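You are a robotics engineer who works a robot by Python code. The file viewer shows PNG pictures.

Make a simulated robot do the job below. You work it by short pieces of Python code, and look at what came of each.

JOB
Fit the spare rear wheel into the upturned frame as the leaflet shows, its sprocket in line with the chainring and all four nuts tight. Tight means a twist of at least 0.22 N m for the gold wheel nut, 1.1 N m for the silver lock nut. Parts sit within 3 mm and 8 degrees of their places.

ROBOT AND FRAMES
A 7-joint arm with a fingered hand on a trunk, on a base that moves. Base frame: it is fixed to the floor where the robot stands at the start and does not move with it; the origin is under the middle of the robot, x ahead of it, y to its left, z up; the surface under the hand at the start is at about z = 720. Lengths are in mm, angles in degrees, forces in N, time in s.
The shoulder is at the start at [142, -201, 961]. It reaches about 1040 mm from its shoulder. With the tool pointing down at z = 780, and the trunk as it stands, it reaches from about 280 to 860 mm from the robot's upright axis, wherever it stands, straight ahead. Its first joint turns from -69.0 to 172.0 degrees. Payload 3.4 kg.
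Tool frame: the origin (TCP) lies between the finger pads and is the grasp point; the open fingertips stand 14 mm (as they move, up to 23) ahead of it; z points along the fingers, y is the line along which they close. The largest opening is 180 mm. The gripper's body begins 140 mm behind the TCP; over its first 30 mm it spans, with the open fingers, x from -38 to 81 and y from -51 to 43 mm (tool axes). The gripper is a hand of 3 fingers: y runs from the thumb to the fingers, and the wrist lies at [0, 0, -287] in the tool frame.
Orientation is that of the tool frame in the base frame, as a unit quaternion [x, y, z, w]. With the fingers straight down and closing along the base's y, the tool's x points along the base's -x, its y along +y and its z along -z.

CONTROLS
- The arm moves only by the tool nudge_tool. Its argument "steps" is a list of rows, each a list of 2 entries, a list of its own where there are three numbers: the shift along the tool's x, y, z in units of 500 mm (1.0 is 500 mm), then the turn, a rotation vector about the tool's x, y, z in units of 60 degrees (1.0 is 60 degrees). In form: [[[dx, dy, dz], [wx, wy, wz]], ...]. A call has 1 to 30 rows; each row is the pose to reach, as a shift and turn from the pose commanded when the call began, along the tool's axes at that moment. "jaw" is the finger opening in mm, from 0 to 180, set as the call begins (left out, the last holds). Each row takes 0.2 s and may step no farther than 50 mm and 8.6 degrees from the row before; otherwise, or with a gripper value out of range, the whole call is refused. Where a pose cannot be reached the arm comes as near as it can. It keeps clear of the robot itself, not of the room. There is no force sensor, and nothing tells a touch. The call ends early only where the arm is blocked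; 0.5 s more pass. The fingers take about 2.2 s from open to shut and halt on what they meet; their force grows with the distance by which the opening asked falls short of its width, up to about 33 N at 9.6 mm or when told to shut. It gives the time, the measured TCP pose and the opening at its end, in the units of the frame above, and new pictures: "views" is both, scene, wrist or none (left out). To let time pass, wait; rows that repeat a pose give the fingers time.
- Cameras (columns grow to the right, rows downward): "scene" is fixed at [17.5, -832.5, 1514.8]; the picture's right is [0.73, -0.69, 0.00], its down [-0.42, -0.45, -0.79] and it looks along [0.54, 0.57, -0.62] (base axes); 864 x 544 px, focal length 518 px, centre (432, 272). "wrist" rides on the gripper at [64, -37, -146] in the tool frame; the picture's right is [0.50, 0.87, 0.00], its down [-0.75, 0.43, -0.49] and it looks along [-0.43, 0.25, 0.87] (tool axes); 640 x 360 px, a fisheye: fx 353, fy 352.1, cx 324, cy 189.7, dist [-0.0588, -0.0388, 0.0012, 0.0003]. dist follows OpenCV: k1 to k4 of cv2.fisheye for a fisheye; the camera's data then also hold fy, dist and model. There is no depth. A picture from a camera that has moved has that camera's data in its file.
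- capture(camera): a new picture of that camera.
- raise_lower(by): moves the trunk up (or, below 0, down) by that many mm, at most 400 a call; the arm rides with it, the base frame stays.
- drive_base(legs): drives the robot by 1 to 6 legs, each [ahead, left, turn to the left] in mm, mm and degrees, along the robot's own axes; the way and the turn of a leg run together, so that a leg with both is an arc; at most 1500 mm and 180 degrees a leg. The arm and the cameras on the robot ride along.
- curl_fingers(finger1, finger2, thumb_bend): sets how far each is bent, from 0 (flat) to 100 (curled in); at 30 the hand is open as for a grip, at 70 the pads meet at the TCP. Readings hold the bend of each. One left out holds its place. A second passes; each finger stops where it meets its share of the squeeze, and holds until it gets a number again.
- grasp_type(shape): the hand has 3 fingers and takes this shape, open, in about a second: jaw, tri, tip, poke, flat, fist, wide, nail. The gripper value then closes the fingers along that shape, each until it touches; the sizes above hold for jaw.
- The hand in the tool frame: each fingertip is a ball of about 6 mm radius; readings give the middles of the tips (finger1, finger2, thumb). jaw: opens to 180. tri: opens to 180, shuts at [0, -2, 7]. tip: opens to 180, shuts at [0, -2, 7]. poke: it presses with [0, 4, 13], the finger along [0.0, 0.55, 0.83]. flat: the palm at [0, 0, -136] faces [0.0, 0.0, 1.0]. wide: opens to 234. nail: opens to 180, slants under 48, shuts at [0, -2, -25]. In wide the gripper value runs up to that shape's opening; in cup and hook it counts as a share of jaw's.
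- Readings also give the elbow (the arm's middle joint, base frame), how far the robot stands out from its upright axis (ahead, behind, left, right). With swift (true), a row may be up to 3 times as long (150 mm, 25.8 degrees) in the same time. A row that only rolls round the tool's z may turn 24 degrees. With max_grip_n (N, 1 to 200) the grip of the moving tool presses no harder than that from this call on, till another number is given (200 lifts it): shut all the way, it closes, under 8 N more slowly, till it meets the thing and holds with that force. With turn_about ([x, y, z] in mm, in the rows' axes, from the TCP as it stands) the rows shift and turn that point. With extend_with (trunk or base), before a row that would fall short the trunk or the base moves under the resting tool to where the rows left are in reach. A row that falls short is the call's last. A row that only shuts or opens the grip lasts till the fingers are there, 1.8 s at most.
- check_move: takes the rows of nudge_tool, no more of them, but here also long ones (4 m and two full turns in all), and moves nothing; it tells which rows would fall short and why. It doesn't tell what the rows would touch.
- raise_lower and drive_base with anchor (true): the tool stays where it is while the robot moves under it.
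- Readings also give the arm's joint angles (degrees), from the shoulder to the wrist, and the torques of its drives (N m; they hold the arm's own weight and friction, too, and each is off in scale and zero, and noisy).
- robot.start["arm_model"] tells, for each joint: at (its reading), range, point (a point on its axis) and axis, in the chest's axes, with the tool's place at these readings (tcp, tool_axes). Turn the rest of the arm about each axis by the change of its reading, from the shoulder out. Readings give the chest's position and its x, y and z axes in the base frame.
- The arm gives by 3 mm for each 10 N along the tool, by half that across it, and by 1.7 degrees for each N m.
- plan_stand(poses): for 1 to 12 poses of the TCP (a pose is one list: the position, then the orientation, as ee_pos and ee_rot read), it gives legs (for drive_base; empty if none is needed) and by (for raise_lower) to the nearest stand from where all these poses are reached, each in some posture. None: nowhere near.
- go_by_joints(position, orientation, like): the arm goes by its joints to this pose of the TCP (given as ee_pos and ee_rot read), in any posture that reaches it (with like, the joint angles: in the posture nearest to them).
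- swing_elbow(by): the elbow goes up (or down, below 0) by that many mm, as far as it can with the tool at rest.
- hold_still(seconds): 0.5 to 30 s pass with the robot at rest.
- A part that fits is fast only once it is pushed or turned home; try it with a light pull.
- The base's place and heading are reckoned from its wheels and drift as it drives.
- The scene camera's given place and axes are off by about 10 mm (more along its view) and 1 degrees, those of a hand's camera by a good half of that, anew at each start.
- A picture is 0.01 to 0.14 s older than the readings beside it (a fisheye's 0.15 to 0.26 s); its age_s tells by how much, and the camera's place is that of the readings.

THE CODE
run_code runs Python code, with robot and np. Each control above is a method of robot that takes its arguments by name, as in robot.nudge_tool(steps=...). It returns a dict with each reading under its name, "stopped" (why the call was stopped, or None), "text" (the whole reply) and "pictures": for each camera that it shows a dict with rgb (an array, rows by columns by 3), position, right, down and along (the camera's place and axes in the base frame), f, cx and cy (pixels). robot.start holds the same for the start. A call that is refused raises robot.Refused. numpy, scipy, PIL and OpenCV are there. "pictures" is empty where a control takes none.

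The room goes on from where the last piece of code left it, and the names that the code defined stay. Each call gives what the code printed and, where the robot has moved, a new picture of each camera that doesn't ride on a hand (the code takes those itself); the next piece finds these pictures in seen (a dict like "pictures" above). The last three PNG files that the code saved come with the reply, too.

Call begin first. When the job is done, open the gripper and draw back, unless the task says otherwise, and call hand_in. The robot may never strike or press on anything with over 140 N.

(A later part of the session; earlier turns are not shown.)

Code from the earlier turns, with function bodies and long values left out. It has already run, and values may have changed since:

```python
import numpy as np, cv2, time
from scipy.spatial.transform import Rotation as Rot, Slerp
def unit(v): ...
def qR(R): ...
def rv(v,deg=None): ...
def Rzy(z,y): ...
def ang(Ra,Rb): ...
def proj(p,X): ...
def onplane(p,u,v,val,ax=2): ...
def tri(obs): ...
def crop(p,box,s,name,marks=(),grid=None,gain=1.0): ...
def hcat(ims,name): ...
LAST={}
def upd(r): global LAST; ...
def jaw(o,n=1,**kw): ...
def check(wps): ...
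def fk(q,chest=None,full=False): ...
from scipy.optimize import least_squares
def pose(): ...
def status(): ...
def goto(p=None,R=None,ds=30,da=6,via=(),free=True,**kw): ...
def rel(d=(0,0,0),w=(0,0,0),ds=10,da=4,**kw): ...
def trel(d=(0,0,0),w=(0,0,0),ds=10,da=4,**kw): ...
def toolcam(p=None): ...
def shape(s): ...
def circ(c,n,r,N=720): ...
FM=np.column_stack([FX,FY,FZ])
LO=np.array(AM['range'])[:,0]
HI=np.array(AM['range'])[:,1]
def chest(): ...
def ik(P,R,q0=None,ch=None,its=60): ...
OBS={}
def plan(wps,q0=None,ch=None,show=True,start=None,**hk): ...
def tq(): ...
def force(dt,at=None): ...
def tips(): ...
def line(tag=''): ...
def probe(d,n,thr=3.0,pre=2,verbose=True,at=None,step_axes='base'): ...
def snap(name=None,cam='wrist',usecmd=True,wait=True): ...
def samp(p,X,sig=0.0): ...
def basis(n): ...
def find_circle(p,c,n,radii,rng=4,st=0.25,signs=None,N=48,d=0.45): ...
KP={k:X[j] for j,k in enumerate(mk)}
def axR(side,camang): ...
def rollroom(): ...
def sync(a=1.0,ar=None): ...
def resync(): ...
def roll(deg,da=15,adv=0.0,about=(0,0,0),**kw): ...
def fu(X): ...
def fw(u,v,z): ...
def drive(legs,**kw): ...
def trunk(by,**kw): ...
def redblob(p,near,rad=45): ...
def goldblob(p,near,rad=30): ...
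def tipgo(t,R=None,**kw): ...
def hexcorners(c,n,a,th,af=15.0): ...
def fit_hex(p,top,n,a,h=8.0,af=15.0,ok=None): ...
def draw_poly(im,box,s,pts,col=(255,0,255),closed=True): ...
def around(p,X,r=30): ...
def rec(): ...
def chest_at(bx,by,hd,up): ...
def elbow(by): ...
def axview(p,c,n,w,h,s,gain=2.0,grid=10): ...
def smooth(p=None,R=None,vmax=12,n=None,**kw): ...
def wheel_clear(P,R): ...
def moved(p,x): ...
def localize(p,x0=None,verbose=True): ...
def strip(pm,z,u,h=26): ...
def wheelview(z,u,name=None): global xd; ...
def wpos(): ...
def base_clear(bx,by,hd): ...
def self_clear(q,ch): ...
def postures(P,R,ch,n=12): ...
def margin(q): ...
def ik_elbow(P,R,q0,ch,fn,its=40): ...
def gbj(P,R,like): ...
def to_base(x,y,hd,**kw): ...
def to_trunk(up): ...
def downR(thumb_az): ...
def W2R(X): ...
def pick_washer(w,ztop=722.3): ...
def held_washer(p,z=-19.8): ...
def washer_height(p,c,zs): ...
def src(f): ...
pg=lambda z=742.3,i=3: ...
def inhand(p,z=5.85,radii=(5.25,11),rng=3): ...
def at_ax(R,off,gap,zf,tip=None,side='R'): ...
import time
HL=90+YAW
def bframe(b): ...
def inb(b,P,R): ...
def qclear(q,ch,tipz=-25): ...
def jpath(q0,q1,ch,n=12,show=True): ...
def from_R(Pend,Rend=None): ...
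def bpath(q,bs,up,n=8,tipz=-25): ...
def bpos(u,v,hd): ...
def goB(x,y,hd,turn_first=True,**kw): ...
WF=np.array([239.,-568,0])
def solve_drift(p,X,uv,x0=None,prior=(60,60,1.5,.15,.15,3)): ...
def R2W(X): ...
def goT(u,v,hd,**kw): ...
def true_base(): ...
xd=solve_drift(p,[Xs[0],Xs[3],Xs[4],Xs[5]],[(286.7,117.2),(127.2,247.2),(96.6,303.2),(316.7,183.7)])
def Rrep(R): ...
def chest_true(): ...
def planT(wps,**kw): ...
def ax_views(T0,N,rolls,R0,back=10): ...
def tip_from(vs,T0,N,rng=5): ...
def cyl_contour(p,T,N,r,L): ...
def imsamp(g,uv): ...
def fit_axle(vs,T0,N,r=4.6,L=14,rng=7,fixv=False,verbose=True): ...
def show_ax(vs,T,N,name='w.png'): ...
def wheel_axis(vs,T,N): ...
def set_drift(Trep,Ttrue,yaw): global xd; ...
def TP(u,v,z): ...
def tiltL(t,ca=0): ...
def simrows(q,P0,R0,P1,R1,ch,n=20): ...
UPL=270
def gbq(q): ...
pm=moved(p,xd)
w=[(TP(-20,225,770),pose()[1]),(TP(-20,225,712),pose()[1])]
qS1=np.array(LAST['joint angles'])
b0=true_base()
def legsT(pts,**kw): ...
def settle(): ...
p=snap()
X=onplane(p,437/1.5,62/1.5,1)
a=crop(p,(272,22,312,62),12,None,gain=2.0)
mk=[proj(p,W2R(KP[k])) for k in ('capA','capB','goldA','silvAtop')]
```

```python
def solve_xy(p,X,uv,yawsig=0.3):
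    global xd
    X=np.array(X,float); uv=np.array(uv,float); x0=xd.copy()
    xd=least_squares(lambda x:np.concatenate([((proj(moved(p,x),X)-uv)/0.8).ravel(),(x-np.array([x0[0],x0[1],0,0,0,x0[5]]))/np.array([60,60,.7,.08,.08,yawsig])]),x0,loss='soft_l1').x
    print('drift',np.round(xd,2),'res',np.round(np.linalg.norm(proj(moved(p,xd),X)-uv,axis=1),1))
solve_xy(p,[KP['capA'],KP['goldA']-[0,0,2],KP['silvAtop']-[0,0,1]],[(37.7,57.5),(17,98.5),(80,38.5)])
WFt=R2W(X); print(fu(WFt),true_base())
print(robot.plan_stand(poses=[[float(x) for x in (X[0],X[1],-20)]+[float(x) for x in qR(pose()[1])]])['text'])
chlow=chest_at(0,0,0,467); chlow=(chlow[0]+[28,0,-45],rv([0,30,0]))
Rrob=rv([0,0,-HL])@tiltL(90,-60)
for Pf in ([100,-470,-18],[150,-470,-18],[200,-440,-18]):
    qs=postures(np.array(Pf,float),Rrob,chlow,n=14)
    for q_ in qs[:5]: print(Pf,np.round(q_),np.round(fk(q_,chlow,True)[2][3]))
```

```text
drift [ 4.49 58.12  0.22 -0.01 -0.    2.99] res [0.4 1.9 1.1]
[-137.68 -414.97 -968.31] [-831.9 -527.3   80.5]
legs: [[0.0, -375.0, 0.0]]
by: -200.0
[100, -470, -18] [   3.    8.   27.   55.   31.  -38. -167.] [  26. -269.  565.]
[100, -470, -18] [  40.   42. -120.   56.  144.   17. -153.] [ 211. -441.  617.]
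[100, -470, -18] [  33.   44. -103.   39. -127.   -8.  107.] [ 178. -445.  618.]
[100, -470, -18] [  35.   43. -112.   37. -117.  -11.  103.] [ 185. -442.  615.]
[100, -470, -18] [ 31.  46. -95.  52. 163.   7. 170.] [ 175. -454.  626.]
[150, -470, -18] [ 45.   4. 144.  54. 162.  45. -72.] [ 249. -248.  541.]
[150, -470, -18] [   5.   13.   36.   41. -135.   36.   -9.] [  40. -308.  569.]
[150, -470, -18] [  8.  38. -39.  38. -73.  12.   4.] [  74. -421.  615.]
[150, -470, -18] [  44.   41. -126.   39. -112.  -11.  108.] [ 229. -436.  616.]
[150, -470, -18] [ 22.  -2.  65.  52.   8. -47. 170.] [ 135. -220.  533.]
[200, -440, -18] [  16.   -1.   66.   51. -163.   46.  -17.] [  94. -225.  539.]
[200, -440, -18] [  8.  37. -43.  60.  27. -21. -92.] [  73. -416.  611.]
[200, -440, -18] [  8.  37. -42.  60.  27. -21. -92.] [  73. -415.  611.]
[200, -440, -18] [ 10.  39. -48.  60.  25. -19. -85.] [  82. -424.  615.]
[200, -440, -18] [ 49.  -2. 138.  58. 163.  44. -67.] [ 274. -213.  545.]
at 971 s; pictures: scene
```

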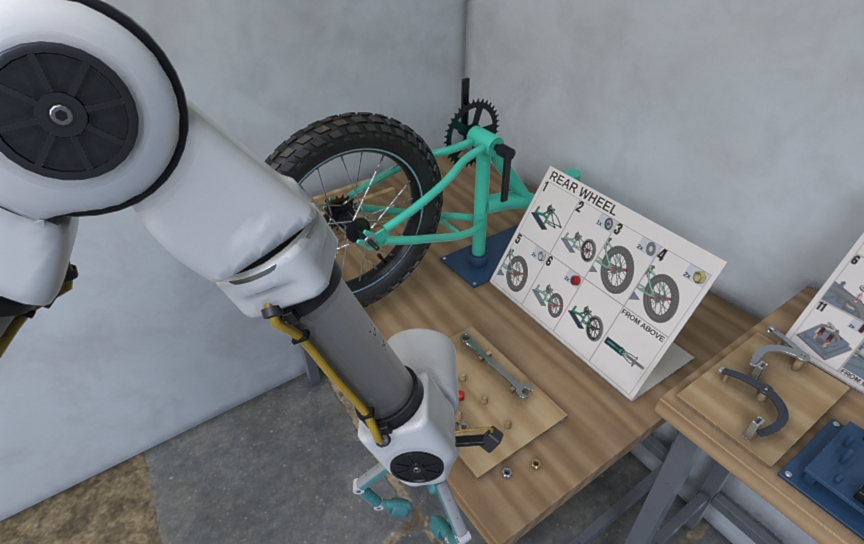

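```python
legsT([(-830,-350),(-1000,-350)]); settle()
def rob(P,R=None):
    b=LAST['robot x, y, heading']; Rb=rv([0,0,b[2]]); X=np.array([b[0],b[1],0])+Rb@np.array(P,float)
    return X if R is None else (X,Rb@R)
def torob(X):
    b=LAST['robot x, y, heading']; return rv([0,0,-b[2]])@(np.array(X,float)-[b[0],b[1],0])
Pn,Rn=rob([120,-560,480],Rrob); qn=np.array(LAST['joint angles'])
qd,e=ik_elbow(Pn,Rn,np.array([8,70,-39,90,-60,30,4.]),chest(),lambda x:torob(x)[0]+60); print(qd,e,torob(fk(qd,chest(),True)[2][3]))
print(jpath(qn,qd,chest_true(),n=8))
```

```text
base [-586.9, -326.1, 77.3] None
true base [-994.5 -350.9   80.5]
[ -61.19   69.48    8.7    88.9  -104.93   31.22   53.24] 0.04608168387614245 [ -59.97 -574.21 1075.26]
[-312. -320. -157.] [-0.01  0.   -1.  ] ('fing', (211, 'table')) 206
[-386. -263. -235.] [-0.19 -0.08 -0.98] ('wrist', (158, 'wheel')) 227
[-463. -235. -299.] [-0.31 -0.16 -0.94] ('wrist', (167, 'wheel')) 243
[-526. -223. -351.] [-0.37 -0.21 -0.9 ] ('fore', (207, 'wheel')) 252
[-562. -215. -396.] [-0.38 -0.19 -0.9 ] ('fore', (222, 'wheel')) 255
[-563. -209. -437.] [-0.33 -0.13 -0.93] ('fore', (242, 'wheel')) 254
[-519. -212. -472.] [-0.21 -0.05 -0.98] ('wrist', (263, 'wheel')) 250
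[-428. -243. -489.] [ 0. -0. -1.] ('wrist', (256, 'table')) 244
{'palm': (187, 'wheel'), 'cam': (235, 'table'), 'fing': (211, 'table'), 'upper': (284, 'wheel'), 'elbow': (255, 'wheel'), 'fore': (186, 'wheel'), 'wrist': (158, 'wheel')}
at 977 s; pictures: scene
```

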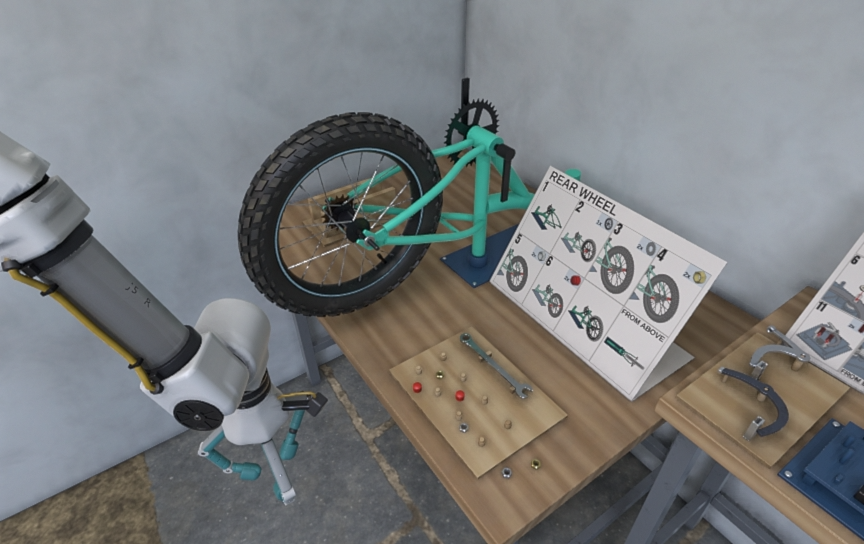

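```python
to_trunk(535); settle(); print(status()); print(LAST['stands out'], LAST['chest axes'], torob(chest()[0]))
b=LAST['robot x, y, heading']; chrob=(torob(chest()[0]),rv([0,0,-b[2]])@chest()[1])
def chest_b(u,v,hd,cr=None):
    cr=cr or chrob; Rb=rv([0,0,hd]); return (fw(u,v,0)*[1,1,0]+Rb@cr[0],Rb@cr[1])
qn=np.array(LAST['joint angles'])
Pr=torob(pose()[0]); Rr=rv([0,0,-b[2]])@pose()[1]
q_,e=simrows(qn,Pr,Rr,np.array([160,-510,-18.]),Rr,chrob); print(q_,e,fk(q_,chrob,True)[2][3])
```

```text
trunk [-7.0, 535.0] [-540.9, -168.0, 903.8] None
t 982.7 pos [  84.2 -426.4  552.8] z [-0.01  0.   -1.  ] y [-0.96 -0.3   0.01] dev [-0.92 -0.16  0.23] [-0.05 -0.02  0.06] open 35.4 q [50.4, 139.2, -121.4, 110.2, 8.7, 26.5, -61.0] elbow [-104.8, -350.8, 1148.6]
None
[561.0, 274.0, 255.0, 762.0] [[0.1809, 0.8215, -0.5407], [-0.9757, 0.2189, 0.0062], [0.1234, 0.5265, 0.8412]] [162.99  -7.63 903.7 ]
[  48.98   46.12 -124.93   41.68 -122.31  -11.41  116.71] 13.103328329105564 [ 239.71 -462.79  614.55]
at 983 s; pictures: scene
```

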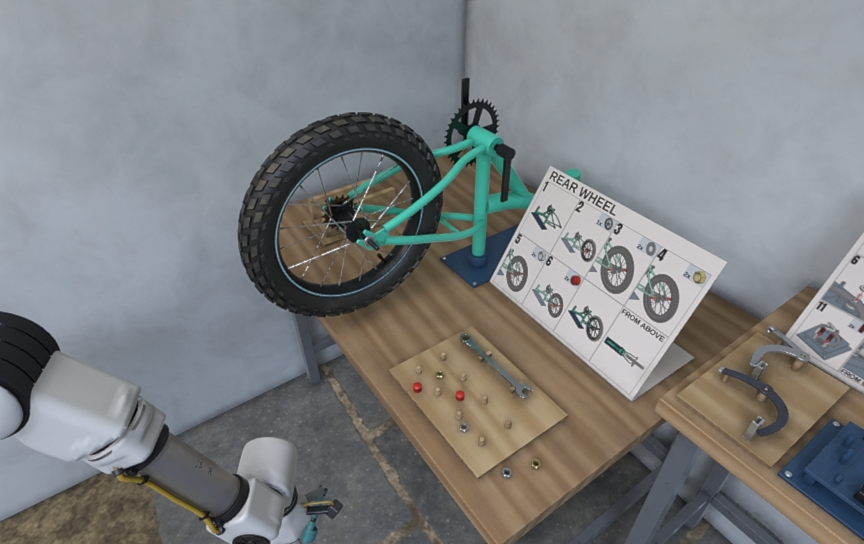

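```python
tp=OBS['table'].data; print(np.round(fu(tp).min(0)),np.round(fu(tp).max(0)))
wt=fu(WFt); Rtrue=tiltL(90,-60)
for bu,bv in ((-640,-575),(-650,-560)):
    ch=chest_b(bu,bv,HL); Rb=rv([0,0,HL]); o=fw(bu,bv,0)*[1,1,0]; tor=lambda X:Rb.T@(X-o)
    for ey in (-330,-380,-420):
        qf,e=ik_elbow(WFt*[1,1,0]+[0,0,-18],Rtrue,np.array([5,20,10,41,-110,30,-9.]),ch,lambda x:tor(x)[1]-ey)
        print(bu,bv,ey,np.round(qf),round(e,1),np.round(tor(fk(qf,ch,True)[2][3])),qclear(qf,ch))
        wp=[(fw(-150,wt[1],100-969.6),Rtrue),(fw(-195,wt[1],400-969.6),Rtrue),(fw(-195,wt[1],760-969.6),Rtrue),(fw(5,-407,760-969.6),Rtrue)]
        for i in (3,4): q_=plan(wp[:i],q0=qf,ch=ch,start=(WFt*[1,1,0]+[0,0,-18],Rtrue),tipz=-25); print('     elbow',np.round(tor(fk(q_,ch,True)[2][3])),round(self_clear(q_,ch)))
```

```text
[ -76. -560. -250.] [ 714.  548. -250.]
-640 -575 -330 [   6.   17.   34.   45. -133.   39.   -6.] 0.0 [  35. -330.  558.] {'palm': (402, 'table'), 'cam': (556, 'table'), 'fing': (587, 'table'), 'upper': (216, 'table'), 'elbow': (183, 'table'), 'fore': (220, 'table'), 'wrist': (398, 'table')}
ikerr 0.1 q [-60.  22. 120. 135. -67. 108.  42.] {'palm': (69, 'table'), 'cam': (29, 'table'), 'fing': (26, 'table'), 'upper': (214, 'table'), 'elbow': (179, 'table'), 'fore': (67, 'table'), 'wrist': (24, 'table')}
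     elbow [-168. -376.  924.] 189
ikerr 0.1 q [-63.  36. 112. 102. -81. 107.  20.] {'palm': (69, 'table'), 'cam': (29, 'table'), 'fing': (26, 'table'), 'upper': (209, 'table'), 'elbow': (172, 'table'), 'fore': (67, 'table'), 'wrist': (24, 'table')}
     elbow [-114. -456.  936.] 213
-640 -575 -380 [   3.   26.   10.   43. -116.   31.    3.] 0.2 [  34. -379.  581.] {'palm': (402, 'table'), 'cam': (556, 'table'), 'fing': (587, 'table'), 'upper': (169, 'table'), 'elbow': (127, 'table'), 'fore': (166, 'table'), 'wrist': (397, 'table')}
ikerr 0.1 q [-65.  19. 119. 135. -66. 102.  39.] {'palm': (69, 'table'), 'cam': (29, 'table'), 'fing': (26, 'table'), 'upper': (100, 'table'), 'elbow': (59, 'table'), 'fore': (34, 'table'), 'wrist': (20, 'table')}
     elbow [-174. -353.  959.] 181
ikerr 0.1 q [-66.  35. 112. 102. -80. 105.  20.] {'palm': (69, 'table'), 'cam': (29, 'table'), 'fing': (26, 'table'), 'upper': (100, 'table'), 'elbow': (59, 'table'), 'fore': (34, 'table'), 'wrist': (20, 'table')}
     elbow [-115. -451.  949.] 211
-640 -575 -420 [  4.  35. -14.  42. -96.  22.   8.] 0.0 [  52. -420.  599.] {'palm': (402, 'table'), 'cam': (556, 'table'), 'fing': (587, 'table'), 'upper': (128, 'table'), 'elbow': (89, 'table'), 'fore': (123, 'table'), 'wrist': (397, 'table')}
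ikerr 0.1 q [-66.  18. 119. 135. -66. 102.  38.] {'palm': (69, 'table'), 'cam': (29, 'table'), 'fing': (26, 'table'), 'upper': (-13, 'table'), 'elbow': (-35, 'table'), 'fore': (-61, 'table'), 'wrist': (20, 'table')}
     elbow [-174. -353.  960.] 180
ikerr 0.1 q [-66.  35. 112. 102. -80. 105.  20.] {'palm': (69, 'table'), 'cam': (29, 'table'), 'fing': (26, 'table'), 'upper': (-13, 'table'), 'elbow': (-35, 'table'), 'fore': (-61, 'table'), 'wrist': (20, 'table')}
     elbow [-115. -452.  948.] 211
-650 -560 -330 [   6.   16.   37.   42. -132.   39.  -10.] 0.0 [  35. -330.  557.] {'palm': (402, 'table'), 'cam': (556, 'table'), 'fing': (587, 'table'), 'upper': (226, 'table'), 'elbow': (192, 'table'), 'fore': (228, 'table'), 'wrist': (398, 'table')}
ikerr 0.1 q [-62.  18. 119. 134. -68. 107.  36.] {'palm': (69, 'table'), 'cam': (29, 'table'), 'fing': (26, 'table'), 'upper': (226, 'table'), 'elbow': (189, 'table'), 'fore': (67, 'table'), 'wrist': (26, 'table')}
     elbow [-178. -352.  935.] 181
ikerr 0.1 q [-66.  34. 112. 100. -80. 105.  17.] {'palm': (69, 'table'), 'cam': (29, 'table'), 'fing': (26, 'table'), 'upper': (225, 'table'), 'elbow': (186, 'table'), 'fore': (67, 'table'), 'wrist': (26, 'table')}
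     elbow [-119. -446.  949.] 210
-650 -560 -380 [   3.   26.   12.   40. -112.   31.   -2.] 0.0 [  33. -378.  581.] {'palm': (402, 'table'), 'cam': (556, 'table'), 'fing': (587, 'table'), 'upper': (179, 'table'), 'elbow': (136, 'table'), 'fore': (175, 'table'), 'wrist': (398, 'table')}
ikerr 0.1 q [-66.  16. 117. 134. -66. 102.  34.] {'palm': (69, 'table'), 'cam': (29, 'table'), 'fing': (26, 'table'), 'upper': (103, 'table'), 'elbow': (63, 'table'), 'fore': (37, 'table'), 'wrist': (21, 'table')}
     elbow [-181. -335.  962.] 175
ikerr 0.1 q [-66.  34. 111. 100. -80. 105.  17.] {'palm': (69, 'table'), 'cam': (29, 'table'), 'fing': (26, 'table'), 'upper': (103, 'table'), 'elbow': (63, 'table'), 'fore': (37, 'table'), 'wrist': (21, 'table')}
     elbow [-120. -446.  950.] 210
-650 -560 -420 [  4.  35. -15.  40. -89.  21.   1.] 0.2 [  49. -420.  600.] {'palm': (402, 'table'), 'cam': (556, 'table'), 'fing': (587, 'table'), 'upper': (135, 'table'), 'elbow': (96, 'table'), 'fore': (130, 'table'), 'wrist': (397, 'table')}
ikerr 0.1 q [-66.  16. 117. 134. -66. 102.  34.] {'palm': (69, 'table'), 'cam': (29, 'table'), 'fing': (26, 'table'), 'upper': (-8, 'table'), 'elbow': (-31, 'table'), 'fore': (-62, 'table'), 'wrist': (21, 'table')}
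     elbow [-181. -335.  962.] 175
ikerr 0.1 q [-66.  34. 111. 100. -80. 105.  17.] {'palm': (69, 'table'), 'cam': (29, 'table'), 'fing': (26, 'table'), 'upper': (-8, 'table'), 'elbow': (-31, 'table'), 'fore': (-62, 'table'), 'wrist': (21, 'table')}
     elbow [-120. -446.  950.] 210
at 983 s; pictures: none, as the robot has not moved
```

```python
Rfl=rv([0,0,-HL])@Rtrue
qf,e=ik_elbow(np.array([160,-500,-18.]),Rfl,np.array([6,17,34,45,-133,39,-6.]),chrob,lambda x:x[1]+330); print(qf,e)
qh,e=ik_elbow(np.array([160,-500,130.]),Rfl,qf,chrob,lambda x:x[1]+330); print(qh,e,fk(qh,chrob,True)[2][3])
qq,e=simrows(qh,np.array([160,-500,130.]),Rfl,np.array([160,-500,-18.]),Rfl,chrob); print(qq,e,fk(qq,chrob,True)[2][3])
qn=np.array(LAST['joint angles'])
for t in np.linspace(0,1,8): 
    P_,R_,pts,_=fk(qn+(qh-qn)*t,chrob,True); print(np.round(P_),np.round(R_[:,2],2),np.round(pts[3]))
print(jpath(qn,qh,chest_true(),show=False))
```

```text
[   5.31   16.35   33.8    45.26 -133.4    39.4    -5.16] 0.143172035457605
[ -14.97   16.38   36.23   84.61 -135.6    57.19   15.4 ] 0.04670599051613291 [ -74.51 -330.26  628.98]
[   5.01   17.09   32.02   45.03 -132.14   38.79   -4.39] 0.26902030359385076 [  32.75 -332.8   559.54]
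[  45. -672.  557.] [ 0.01  0.   -1.  ] [  76. -477. 1149.]
[ 188. -582.  453.] [-0.07  0.28 -0.96] [ 145. -548. 1066.]
[ 272. -451.  371.] [-0.15  0.46 -0.88] [ 185. -585.  957.]
[ 333. -334.  317.] [-0.15  0.55 -0.82] [ 186. -587.  842.]
[ 391. -269.  279.] [-0.02  0.58 -0.81] [ 151. -557.  740.]
[ 427. -286.  236.] [ 0.15  0.5  -0.86] [  87. -502.  665.]
[ 373. -385.  176.] [ 0.21  0.27 -0.94] [   6. -425.  627.]
[ 160. -500.  130.] [-0. -0. -1.] [ -75. -330.  629.]
{'palm': (198, 'table'), 'cam': (157, 'table'), 'fing': (178, 'table'), 'upper': (195, 'wheel'), 'elbow': (166, 'wheel'), 'fore': (164, 'wheel'), 'wrist': (165, 'wheel')}
at 983 s; pictures: none, as the robot has not moved
```

```python
qm,e=ik_elbow(np.array([150,-620,400.]),Rfl,np.array([0,70,-30,90,-60,45,0.]),chrob,lambda x:x[0]+60); print(qm,e,fk(qm,chrob,True)[2][3])
gbq(qm); gbq(qh)
bt=true_base(); tgt=fu(WFt)[:2]-(rv([0,0,bt[2]])@[160,-500,0]@FM)[:2]; print(tgt)
bpath_ok=[qclear(np.array(LAST['joint angles']),chest_b(tgt[0],tgt[1],bt[2]))]; print(bpath_ok)
legsT([(-800,tgt[1]+60),(tgt[0],tgt[1])]); settle(); print(status())
p=snap(); crop(p,(0,0,640,360),1.5,'w.png',marks=[proj(p,W2R(WFt))],gain=1.3)
```

```text
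[ 104.54  132.89 -124.13  101.84  -85.11   41.47   22.85] 0.0031180398093671063 [ -59.87 -504.08  951.53]
t 985.5 pos [  54.6 -313.9  401.2] z [ 0. -0. -1.] y [-0.95 -0.3   0.  ] dev [1.21 0.26 1.2 ] [0.   0.   0.01] open 35.4 q [99.1, 132.3, -123.2, 103.2, -81.4, 37.2, 21.6] elbow [-98.0, -482.8, 972.7]
t 991.7 pos [ -62.5 -278.8  126.5] z [-0.01 -0.01 -1.  ] y [-0.96 -0.3   0.01] dev [-0.67  0.45 -0.38] [ 0.04  0.28 -0.15] open 35.4 q [-16.3, 17.8, 34.6, 85.0, -134.4, 56.1, 17.2] elbow [-269.0, -473.0, 635.7]
[-640.26 -566.66]
[{'palm': (254, 'table'), 'cam': (406, 'table'), 'fing': (437, 'table'), 'upper': (195, 'table'), 'elbow': (161, 'table'), 'fore': (166, 'table'), 'wrist': (247, 'table')}]
base [-271.7, -611.0, 77.2] None
true base [-633.3 -567.7   80.2]
t 996.7 pos [ 246.4 -564.4  127.7] z [-0.   -0.01 -1.  ] y [-0.96 -0.29  0.01] dev [-0.34 -0.27  0.24] [-0.05 -0.05  0.  ] open 35.4 q [-16.2, 17.9, 34.6, 85.0, -134.4, 56.2, 17.3] elbow [35.9, -759.6, 632.6]
None
at 997 s; pictures: scene, w.png
```

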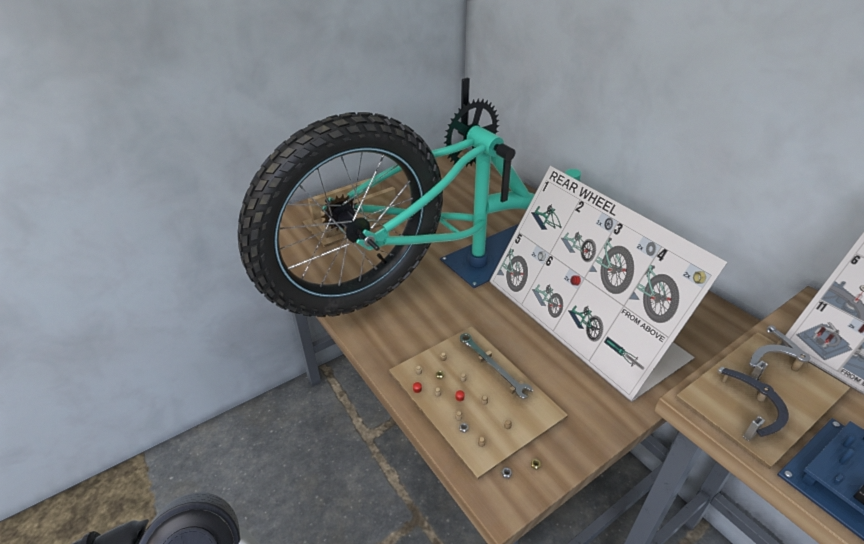

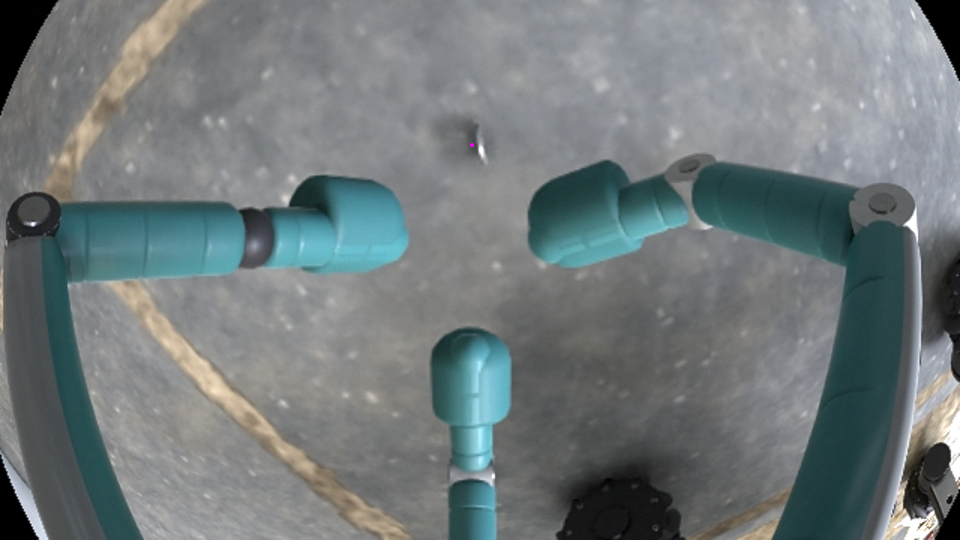

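```python
Xw=onplane(p,481/1.5,143/1.5,11); print(Xw)
shape('jaw'); jaw(50)
R_=pose()[1]; planT([(np.array([Xw[0],Xw[1],60]),R_)])
goto([Xw[0],Xw[1],60],ds=12); f1=snap(); line()
roll(60); f2=snap(); roll(-120); f3=snap(); print(status())
hcat([crop(f,around(f,Xw,30),7,None,gain=1.4,grid=10) for f in (f1,f2,f3)],'w.png')
```

```text
[ 243.21 -567.44   11.  ]
ikerr 0.0 q [  -8.   18.   31.   70. -134.   49.   11.] {'palm': (280, 'table'), 'cam': (433, 'table'), 'fing': (464, 'table'), 'upper': (194, 'table'), 'elbow': (158, 'table'), 'fore': (175, 'table'), 'wrist': (274, 'table')}
 cmd [ 243.25 -567.91   59.92] dev [ 0.05 -1.39 -0.32] tq [-8.11  7.47  4.85  3.86  0.84  0.03  0.07] tips [ 26.3  15.4   7.5 -27.   15.3   6.2   0.2 -31.1   7.5] o 50.0
t 1006.8 pos [ 244.4 -569.7   59.6] z [-0.01 -0.01 -1.  ] y [-0.22 -0.97  0.01] dev [ 1.15 -1.79 -0.32] [-0.17  0.03  0.04] open 50.1 q [-12.4, 29.3, 15.7, 69.2, -125.1, 40.1, -37.8] elbow [105.3, -733.6, 637.1]
None
at 1007 s; pictures: scene, w.png
```

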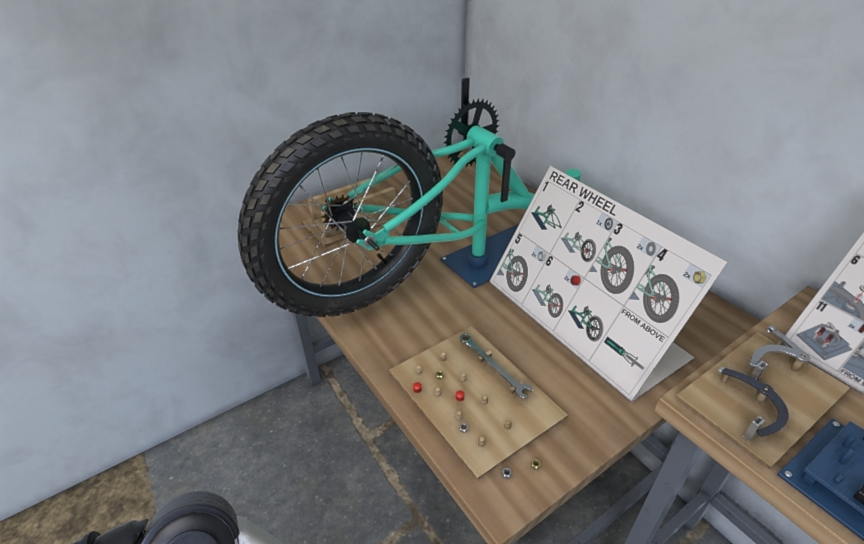

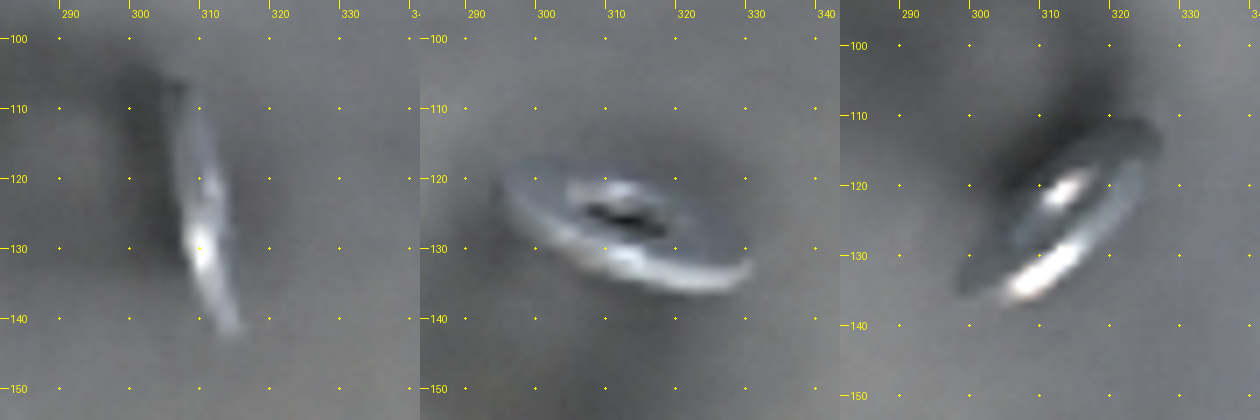

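```python
Cw,e=tri([(f1,310.5,123.5),(f2,312.2,126),(f3,313,123)]); print(Cw,e)
def disc_pts(C,n,r,t=2.3,N=24):
    return np.vstack([circ(C+n*s*t/2,n,r,N) for s in (1,-1)])
def sil_score(C,az):
    n=np.array([np.cos(np.radians(az)),np.sin(np.radians(az)),0]); s=0
    for f in (f1,f2,f3):
        uv=proj(f,disc_pts(C,n,11,N=48)); h=cv2.convexHull(uv.astype(np.float32))[:,0]; c=h.mean(0)
        d=np.roll(h,-1,0)-np.roll(h,1,0); nr=np.column_stack([d[:,1],-d[:,0]]); nr/=np.linalg.norm(nr,axis=1)[:,None]+1e-9
        g=f['rgb'].astype(np.float32); L=np.linalg.norm(d,axis=1)
        s+=np.sum(L*np.sqrt(np.linalg.norm(imsamp(g,h+nr*.9)-imsamp(g,h-nr*.9),axis=1)))/L.sum()
    return s
a_=onplane(f1,307.5,105,Cw[2]); b_=onplane(f1,314.3,142.5,Cw[2]); d=unit(a_-b_); az=np.degrees(np.arctan2(d[0],-d[1])); print(az)
best=max(((sil_score(Cw+[dx,dy,dz],az+da),dx,dy,dz,da) for dx in (-.5,0,.5) for dy in (-.5,0,.5) for dz in (-1,0,1) for da in (-6,-3,0,3,6))); print(best)
Cw2=Cw+best[1:4]; az+=best[4]; nw=np.array([np.cos(np.radians(az)),np.sin(np.radians(az)),0])
hcat([crop(f,around(f,Xw,30),7,None,gain=1.4,marks=proj(f,disc_pts(Cw2,nw,11,N=16))) for f in (f1,f2,f3)],'w.png')
print(Cw2,nw,[f['R'][:,1] for f in (f1,f2,f3)])
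```

```text
[ 244.35 -567.72   12.45] [0.4, 0.1, 0.4]
55.92695172639983
(np.float32(15.527484), -0.5, 0, 0, 3)
[ 243.85 -567.72   12.45] [0.52 0.86 0.  ] [array([-0.96, -0.29,  0.01]), array([-0.73,  0.68,  0.  ]), array([-0.23, -0.97,  0.01])]
at 1007 s; pictures: w.png
```

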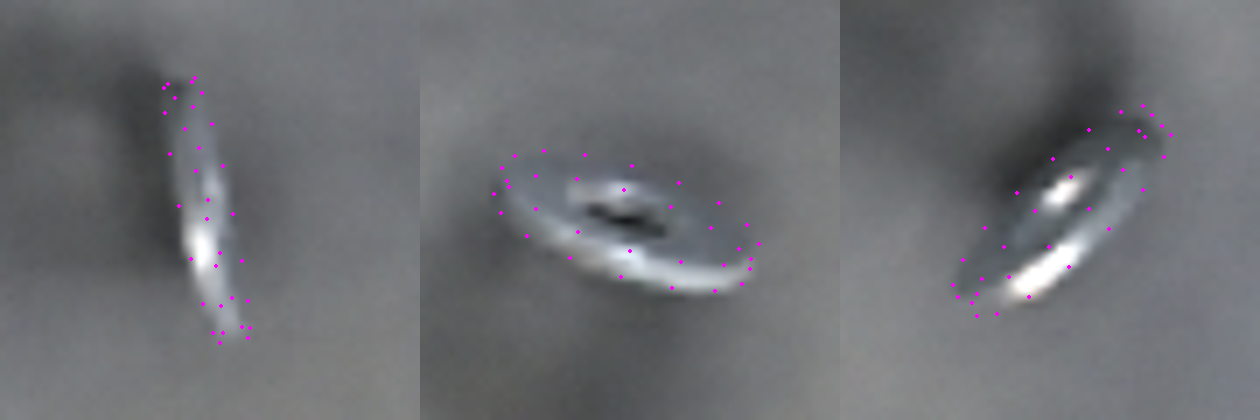

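```python
Rw=Rzy([0,0,-1],-nw); print(ang(pose()[1],Rw))
Pw=Cw2-Rw@[0,-3.3,7]
jaw(32); goto(Pw+[0,0,25],Rw,ds=8); goto(Pw,Rw,ds=4,free=False); p=snap(); line(); print(status())
tc=toolcam(p)
crop(p,(255,105,375,215),7,'w.png',gain=1.5,marks=proj(tc,disc_pts(np.array([0,-3.3,7]),np.array([0,1.,0]),10.7,N=16)))
```

```text
18.072137371254936
 cmd [ 242.15 -570.55   19.45] dev [ 0.35 -0.55  0.25] tq [-6.95  8.6   4.04  2.21  0.83 -0.13 -0.01] tips [ 19.4  11.1   7.3 -18.5  10.9   6.9   0.2 -21.9   7.6] o 31.0
t 1011.9 pos [ 242.5 -571.1   19.7] z [-0. -0. -1.] y [-0.51 -0.86  0.  ] dev [ 0.35 -0.55  0.25] [-0.08  0.14  0.11] open 31.0 q [-5.9, 24.2, 18.5, 59.1, -125.4, 37.8, -30.1] elbow [79.3, -708.2, 601.4]
None
at 1012 s; pictures: scene, w.png
```

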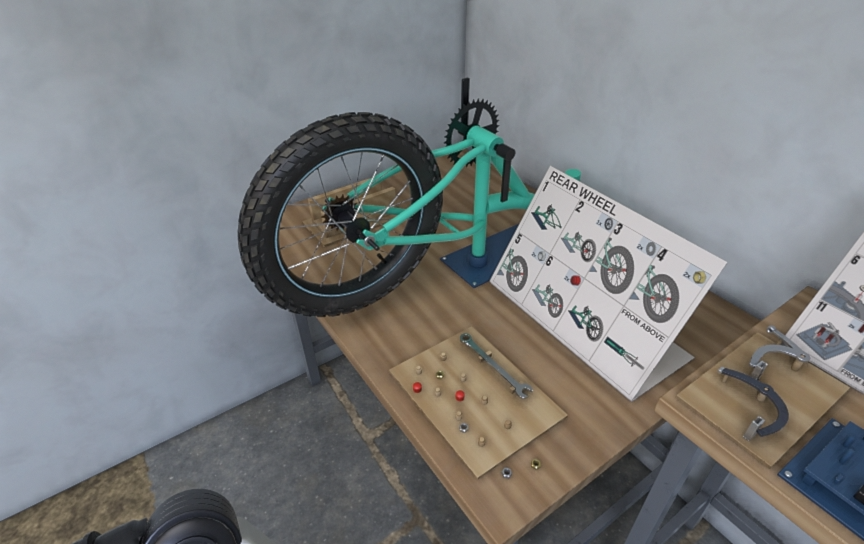

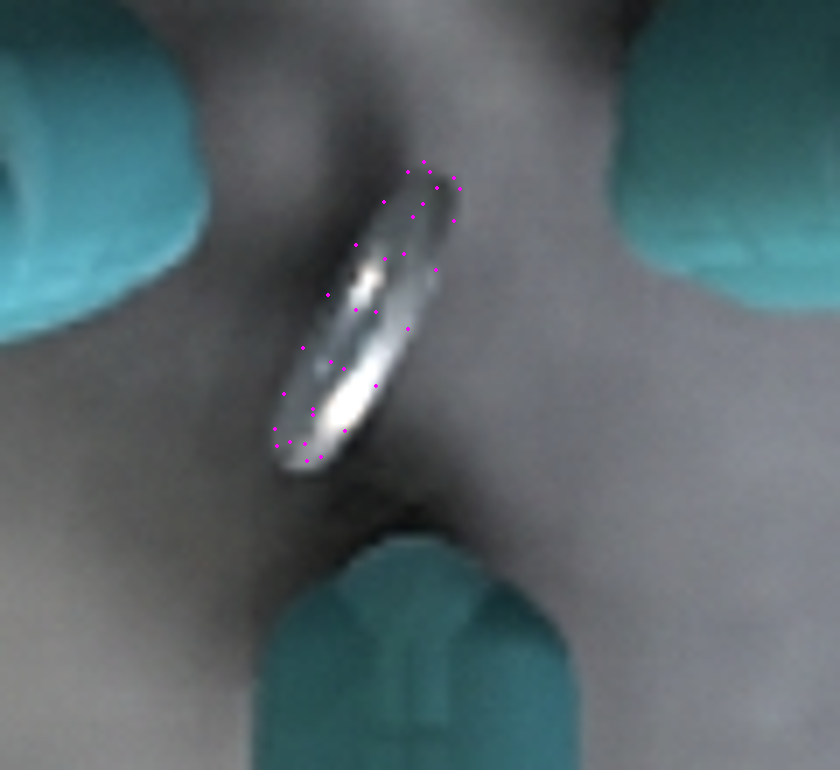

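```python
trel([-0.6,0.3,0]); jaw(0,1,max_grip_n=6); line(); a=crop(snap(),(255,105,375,215),4,None,gain=1.5)
rel([0,0,15],ds=5); upd(robot.hold_still(seconds=3)); line(); p=snap(); b=crop(p,(255,105,375,215),4,None,gain=1.5)
hcat([a,b],'w.png')
```

```text
cmd [ 241.48 -570.49   19.45] dev [ 0.22 -1.31 -1.05] tq [-6.67  8.48  4.24  1.81  0.79 -0.14  0.  ] tips [ 3.5  3.   8.1 -5.8  4.2  7.9 -0.3 -6.1  6.3] o 0.0
 cmd [ 241.48 -570.49   34.45] dev [ 0.32 -0.41 -2.05] tq [-7.43  8.34  4.23  2.22  0.8  -0.09  0.08] tips [ 2.7  3.2  6.8 -5.8  4.2  7.9  0.1 -4.2  6.7] o 0.0
at 1019 s; pictures: scene, w.png
```

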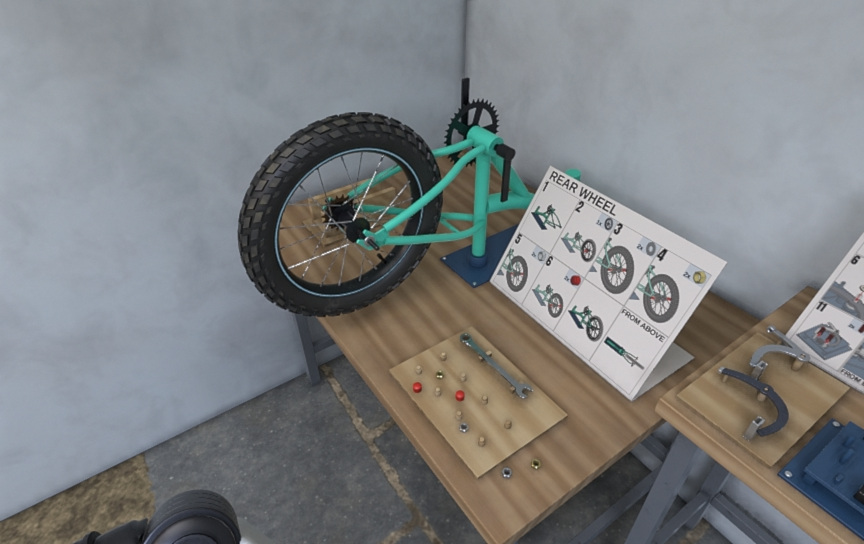

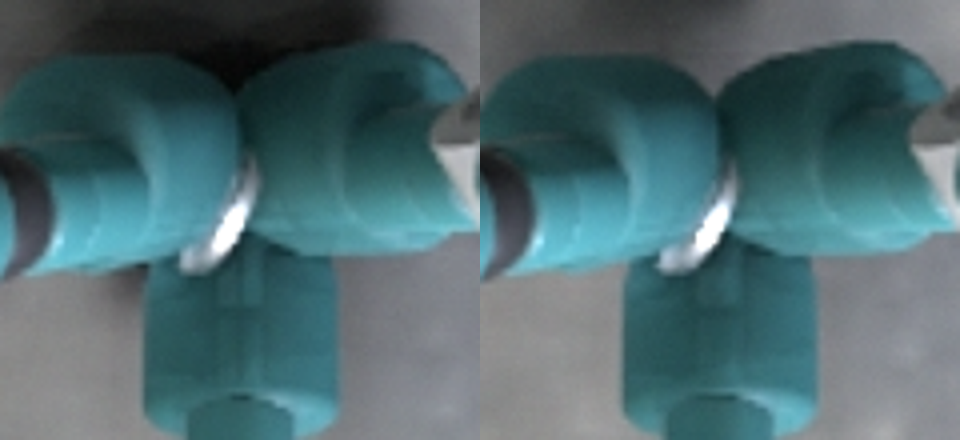

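```python
rel([0,0,15],ds=8)
bt=true_base(); legsT([(-800,bt[1]+60)]); c=crop(snap(),(255,105,375,215),4,None,gain=1.5); line()
legsT([(-1000,-400)]); settle(); upd(robot.hold_still(seconds=10)); d=crop(snap(),(255,105,375,215),4,None,gain=1.5); line()
hcat([b,c,d],'w.png')
```

```text
base [-424.0, -515.8, 76.9] None
true base [-801.3 -505.2   79.9]
 cmd [  92.78 -477.75   49.92] dev [-0.58 -0.15 -0.62] tq [-8.32  7.83  4.97  2.88  0.71 -0.01  0.09] tips [ 2.7  3.2  6.8 -5.8  4.2  7.9  0.1 -4.2  6.7] o 0.0
base [-598.0, -372.5, 77.2] None
true base [-1000.9  -399.9    80.2]
 cmd [ -78.61 -335.55   48.52] dev [-0.49 -0.65  0.08] tq [-7.97  8.59  4.73  2.88  0.8  -0.04  0.05] tips [ 2.7  3.2  6.8 -5.8  4.2  7.9  0.1 -4.2  6.7] o 0.0
at 1037 s; pictures: scene, w.png
```

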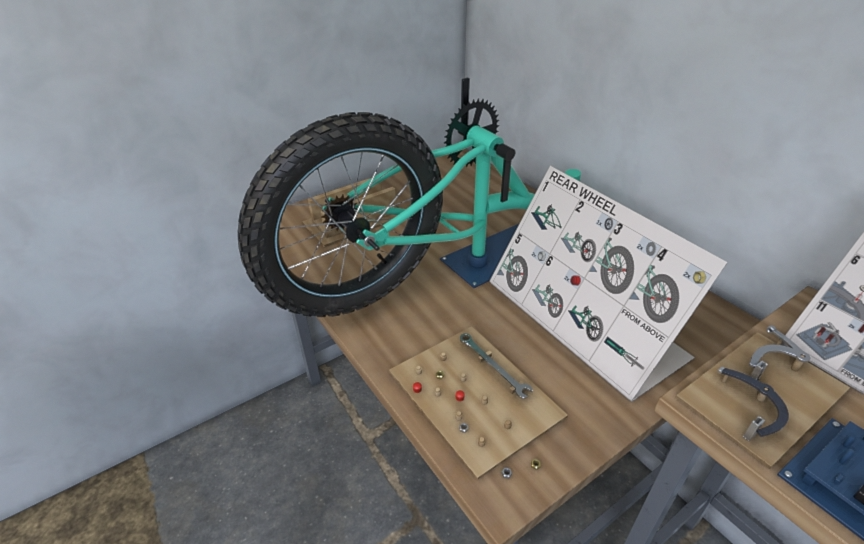

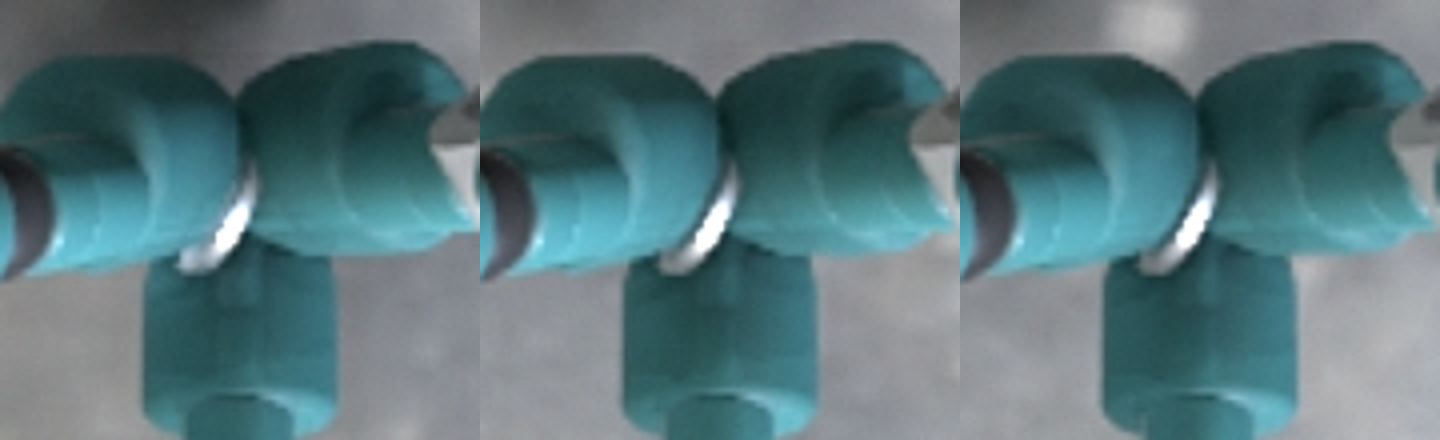

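```python
R_=pose()[1]; w=[(rob([160,-560,200]),R_),(rob([140,-660,480]),R_)]; planT(w); print(check(w))
goto(*w[1],via=w[:1],ds=35); print(status())
to_trunk(UPL); settle(); print(status())
qn=np.array(LAST['joint angles']); print(jpath(qn,qS1,chest_true(),n=8))
crop(snap(),(255,105,375,215),4,'w.png',gain=1.5)
```

```text
ikerr 0.0 q [-56.  34.  72.  99. -94.  73. -28.] {'palm': (209, 'table'), 'cam': (176, 'table'), 'fing': (243, 'table'), 'upper': (428, 'table'), 'elbow': (400, 'table'), 'fore': (211, 'table'), 'wrist': (178, 'table')}
every row is in reach
fingertips at the last pose, as now bent (base frame): [[79.0, -389.0, 473.0], [71.0, -385.0, 473.0], [80.0, -381.0, 473.0]]
t 1040.7 pos [  77.  -387.2  478.9] z [-0.  0. -1.] y [-0.52 -0.86  0.  ] dev [-1.41 -1.01 -0.83] [-0.01 -0.02 -0.02] open 0.0 q [-49.6, 31.4, 74.3, 100.6, -98.6, 79.3, -28.2] elbow [-209.7, -592.7, 839.8]
None
trunk [-272.0, 270.0] [-582.4, -344.9, 1165.2] None
t 1047.3 pos [  77.2 -384.2  746.3] z [-0.  0. -1.] y [-0.51 -0.86  0.  ] dev [-0.45  0.1   0.41] [-0.05 -0.04  0.06] open 0.0 q [-64.7, 45.7, 69.5, 99.5, -104.5, 86.2, -13.8] elbow [-152.2, -660.4, 1070.6]
None
[-339. -278. -219.] [ 0.  0. -1.] ('fing', (205, 'wheel')) 223
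[-525. -147. -254.] [-0.38  0.07 -0.92] ('wrist', (178, 'wheel')) 236
[-674. -117. -242.] [-0.65 -0.04 -0.76] ('wrist', (211, 'wheel')) 247
[-746. -134. -227.] [-0.77 -0.16 -0.62] ('wrist', (253, 'wheel')) 210
[-739. -156. -231.] [-0.78 -0.17 -0.6 ] ('fore', (254, 'wheel')) 200
[-651. -180. -247.] [-0.69 -0.08 -0.72] ('wrist', (226, 'wheel')) 248
[-494. -237. -232.] [-0.41  0.02 -0.91] ('wrist', (190, 'wheel')) 231
[-330. -370. -147.] [ 0. -0. -1.] ('fing', (231, 'table')) 203
{'palm': (205, 'wheel'), 'cam': (213, 'wheel'), 'fing': (205, 'wheel'), 'upper': (335, 'wheel'), 'elbow': (311, 'wheel'), 'fore': (203, 'wheel'), 'wrist': (178, 'wheel')}
at 1047 s; pictures: scene, w.png
```

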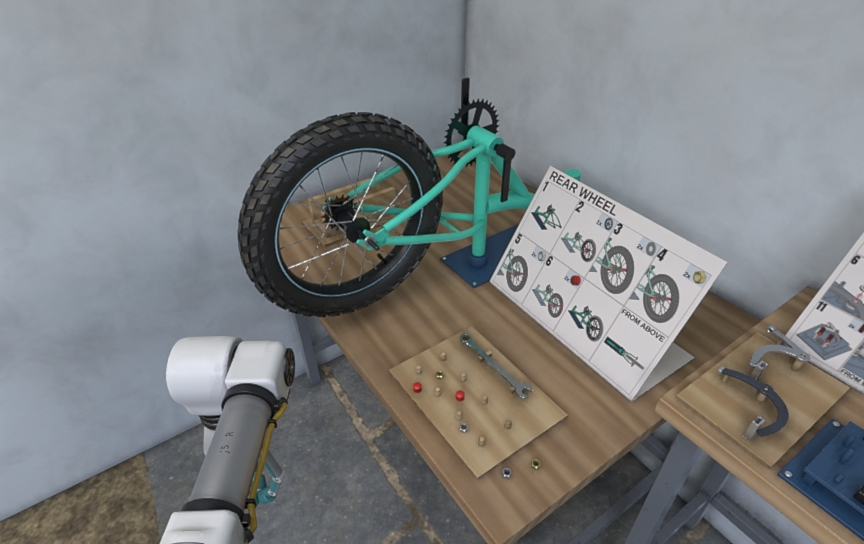

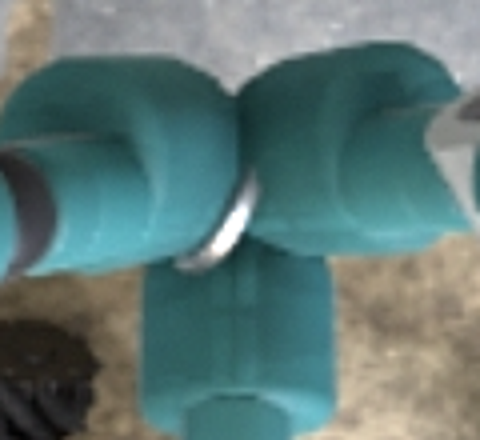

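```python
gbq(qS1); 
bt=true_base(); drive([[0.,0.,float((HL-bt[2])/1.03)]])
legsT([(-1080,-330),(-1080,180),(-790,180)]); settle(); print(status())
p=snap(); LM={'standc':fw(44,294,720-969.6),'tabc':fw(-74,546,720-969.6)}
crop(p,(0,0,640,360),1.5,'w.png',marks=[proj(p,W2R(X)) for X in LM.values()]+[proj(p,TP(-76,v,720)) for v in (100,200,300)])
```

```text
Traceback (most recent call last):
  File "code182", line 2, in <module>
    gbq(qS1);
    ~~~^^^^^
  File "code166", line 3, in gbq
    P_,R_=fk(q,chest())[:2]; return gbj(P_,R_,q)
                                    ~~~^^^^^^^^^
  File "code99", line 3, in gbj
    r=upd(robot.go_by_joints(position=[float(x) for x in P],orientation=[float(x) for x in qR(R)],like=[float(x) for x in like])); CMD[0],CMD[1]=np.array(P,float),R.copy()
          ~~~~~~~~~~~~~~~~~~^^^^^^^^^^^^^^^^^^^^^^^^^^^^^^^^^^^^^^^^^^^^^^^^^^^^^^^^^^^^^^^^^^^^^^^^^^^^^^^^^^^^^^^^^^^^^^^^^^^^
Refused: it found no way there; nothing moved
at 1047 s; pictures: scene
```

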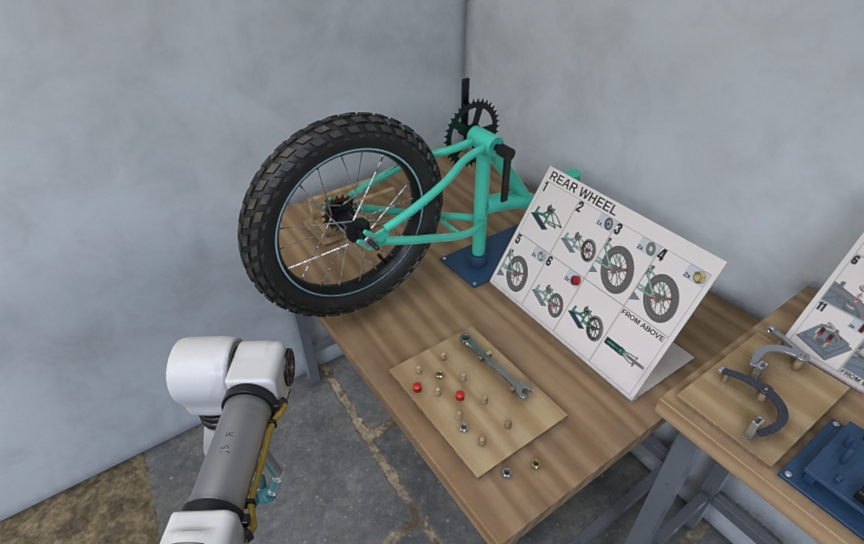

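```python
def jdev(q0,q1,ch,n=15):
    Ps=np.array([fk(q0+(q1-q0)*t,ch)[0] for t in np.linspace(0,1,n)]); a,b=Ps[0],Ps[-1]; d=b-a
    t=np.clip((Ps-a)@d/max(d@d,1e-6),0,1); return np.linalg.norm(Ps-(a+t[:,None]*d),axis=1).max(), min(a[2],b[2])-Ps[:,2].min()
ch=chest(); qn=np.array(LAST['joint angles']); Pa,Ra_=fk(qn,ch)[:2]; Pb,Rb_=fk(qS1,ch)[:2]
w_=Rot.from_matrix(Ra_.T@Rb_).as_rotvec(degrees=True); way=[qn]
for t in (1/3,2/3):
    q_,e=ik(Pa+(Pb-Pa)*t+[0,0,30],Ra_@rv(w_*t),qn+(qS1-qn)*t,ch,its=200); way.append(q_); print(np.round(q_),e,np.round(torob(fk(q_,ch,True)[2][3])))
way.append(qS1)
for a,b in zip(way[:-1],way[1:]): print(jdev(a,b,ch), jpath(a,b,chest_true(),show=False))
```

```text
[ -61.   41.   79.  102. -106.   98.   -4.] 0.02488347842748044 [-198. -479. 1051.]
[  5. 139. -95. 116.  10.  23. -57.] 0.0022941767443421944 [  46. -482. 1429.]
(np.float64(2.271056533402078), np.float64(0.0)) {'palm': (240, 'wheel'), 'cam': (223, 'wheel'), 'fing': (204, 'wheel'), 'upper': (493, 'table'), 'elbow': (469, 'table'), 'fore': (241, 'wheel'), 'wrist': (238, 'wheel')}
(np.float64(447.08993285643396), np.float64(64.39562489787477)) {'palm': (203, 'wheel'), 'cam': (184, 'wheel'), 'fing': (214, 'wheel'), 'upper': (337, 'wheel'), 'elbow': (316, 'wheel'), 'fore': (202, 'wheel'), 'wrist': (170, 'wheel')}
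(np.float64(1.3435361824964176), np.float64(0.0)) {'palm': (292, 'wheel'), 'cam': (294, 'table'), 'fing': (231, 'table'), 'upper': (519, 'wheel'), 'elbow': (484, 'wheel'), 'fore': (303, 'wheel'), 'wrist': (257, 'wheel')}
at 1047 s; pictures: none, as the robot has not moved
```

```python
def find_route(q0,q1,ch,cht,n=1500,lim=150,clr=80,seed=0):
    r_=np.random.default_rng(seed); best=None
    for i in range(n):
        k=1 if i<n//2 else 2
        ts=np.sort(r_.uniform(.2,.8,k)); qs=[q0]+[np.clip(q0+(q1-q0)*t+r_.normal(0,1,7)*[30,15,25,20,30,25,0],LO+5,HI-5) for t in ts]+[q1]
        c=0
        for a,b in zip(qs[:-1],qs[1:]):
            d,s=jdev(a,b,ch,7)
            if d>lim or s>35: c=None; break
            c+=np.abs(b-a).max()+d*0.3
        if c is None or (best and c>=best[0]): continue
        if all(min(v[0] for v in jpath(a,b,cht,n=6,show=False).values())>clr for a,b in zip(qs[:-1],qs[1:])) and all(self_clear(q,ch)>150 for q in qs): best=(c,qs)
    return best
t0=time.time(); best=find_route(qn,qS1,ch,chest_true()); print(time.time()-t0)
if best:
    for a,b in zip(best[1][:-1],best[1][1:]): print(np.round(b),np.round(torob(fk(b,ch)[0])),jdev(a,b,ch),jpath(a,b,chest_true(),show=False))
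```

```text
8.810988903045654
[-28.  89.  -8.  96. -54.  50. -35.] [ 365. -380.  685.] (np.float64(22.927423560721426), np.float64(0.0)) {'palm': (187, 'wheel'), 'cam': (174, 'wheel'), 'fing': (205, 'wheel'), 'upper': (344, 'wheel'), 'elbow': (321, 'wheel'), 'fore': (185, 'wheel'), 'wrist': (158, 'wheel')}
[ -0. 138. -98. 118.  30.  23. -64.] [  47. -668.  822.] (np.float64(42.82758793477042), np.float64(0.0)) {'palm': (192, 'wheel'), 'cam': (223, 'wheel'), 'fing': (227, 'wheel'), 'upper': (337, 'wheel'), 'elbow': (316, 'wheel'), 'fore': (191, 'wheel'), 'wrist': (171, 'wheel')}
at 1047 s; pictures: none, as the robot has not moved
```

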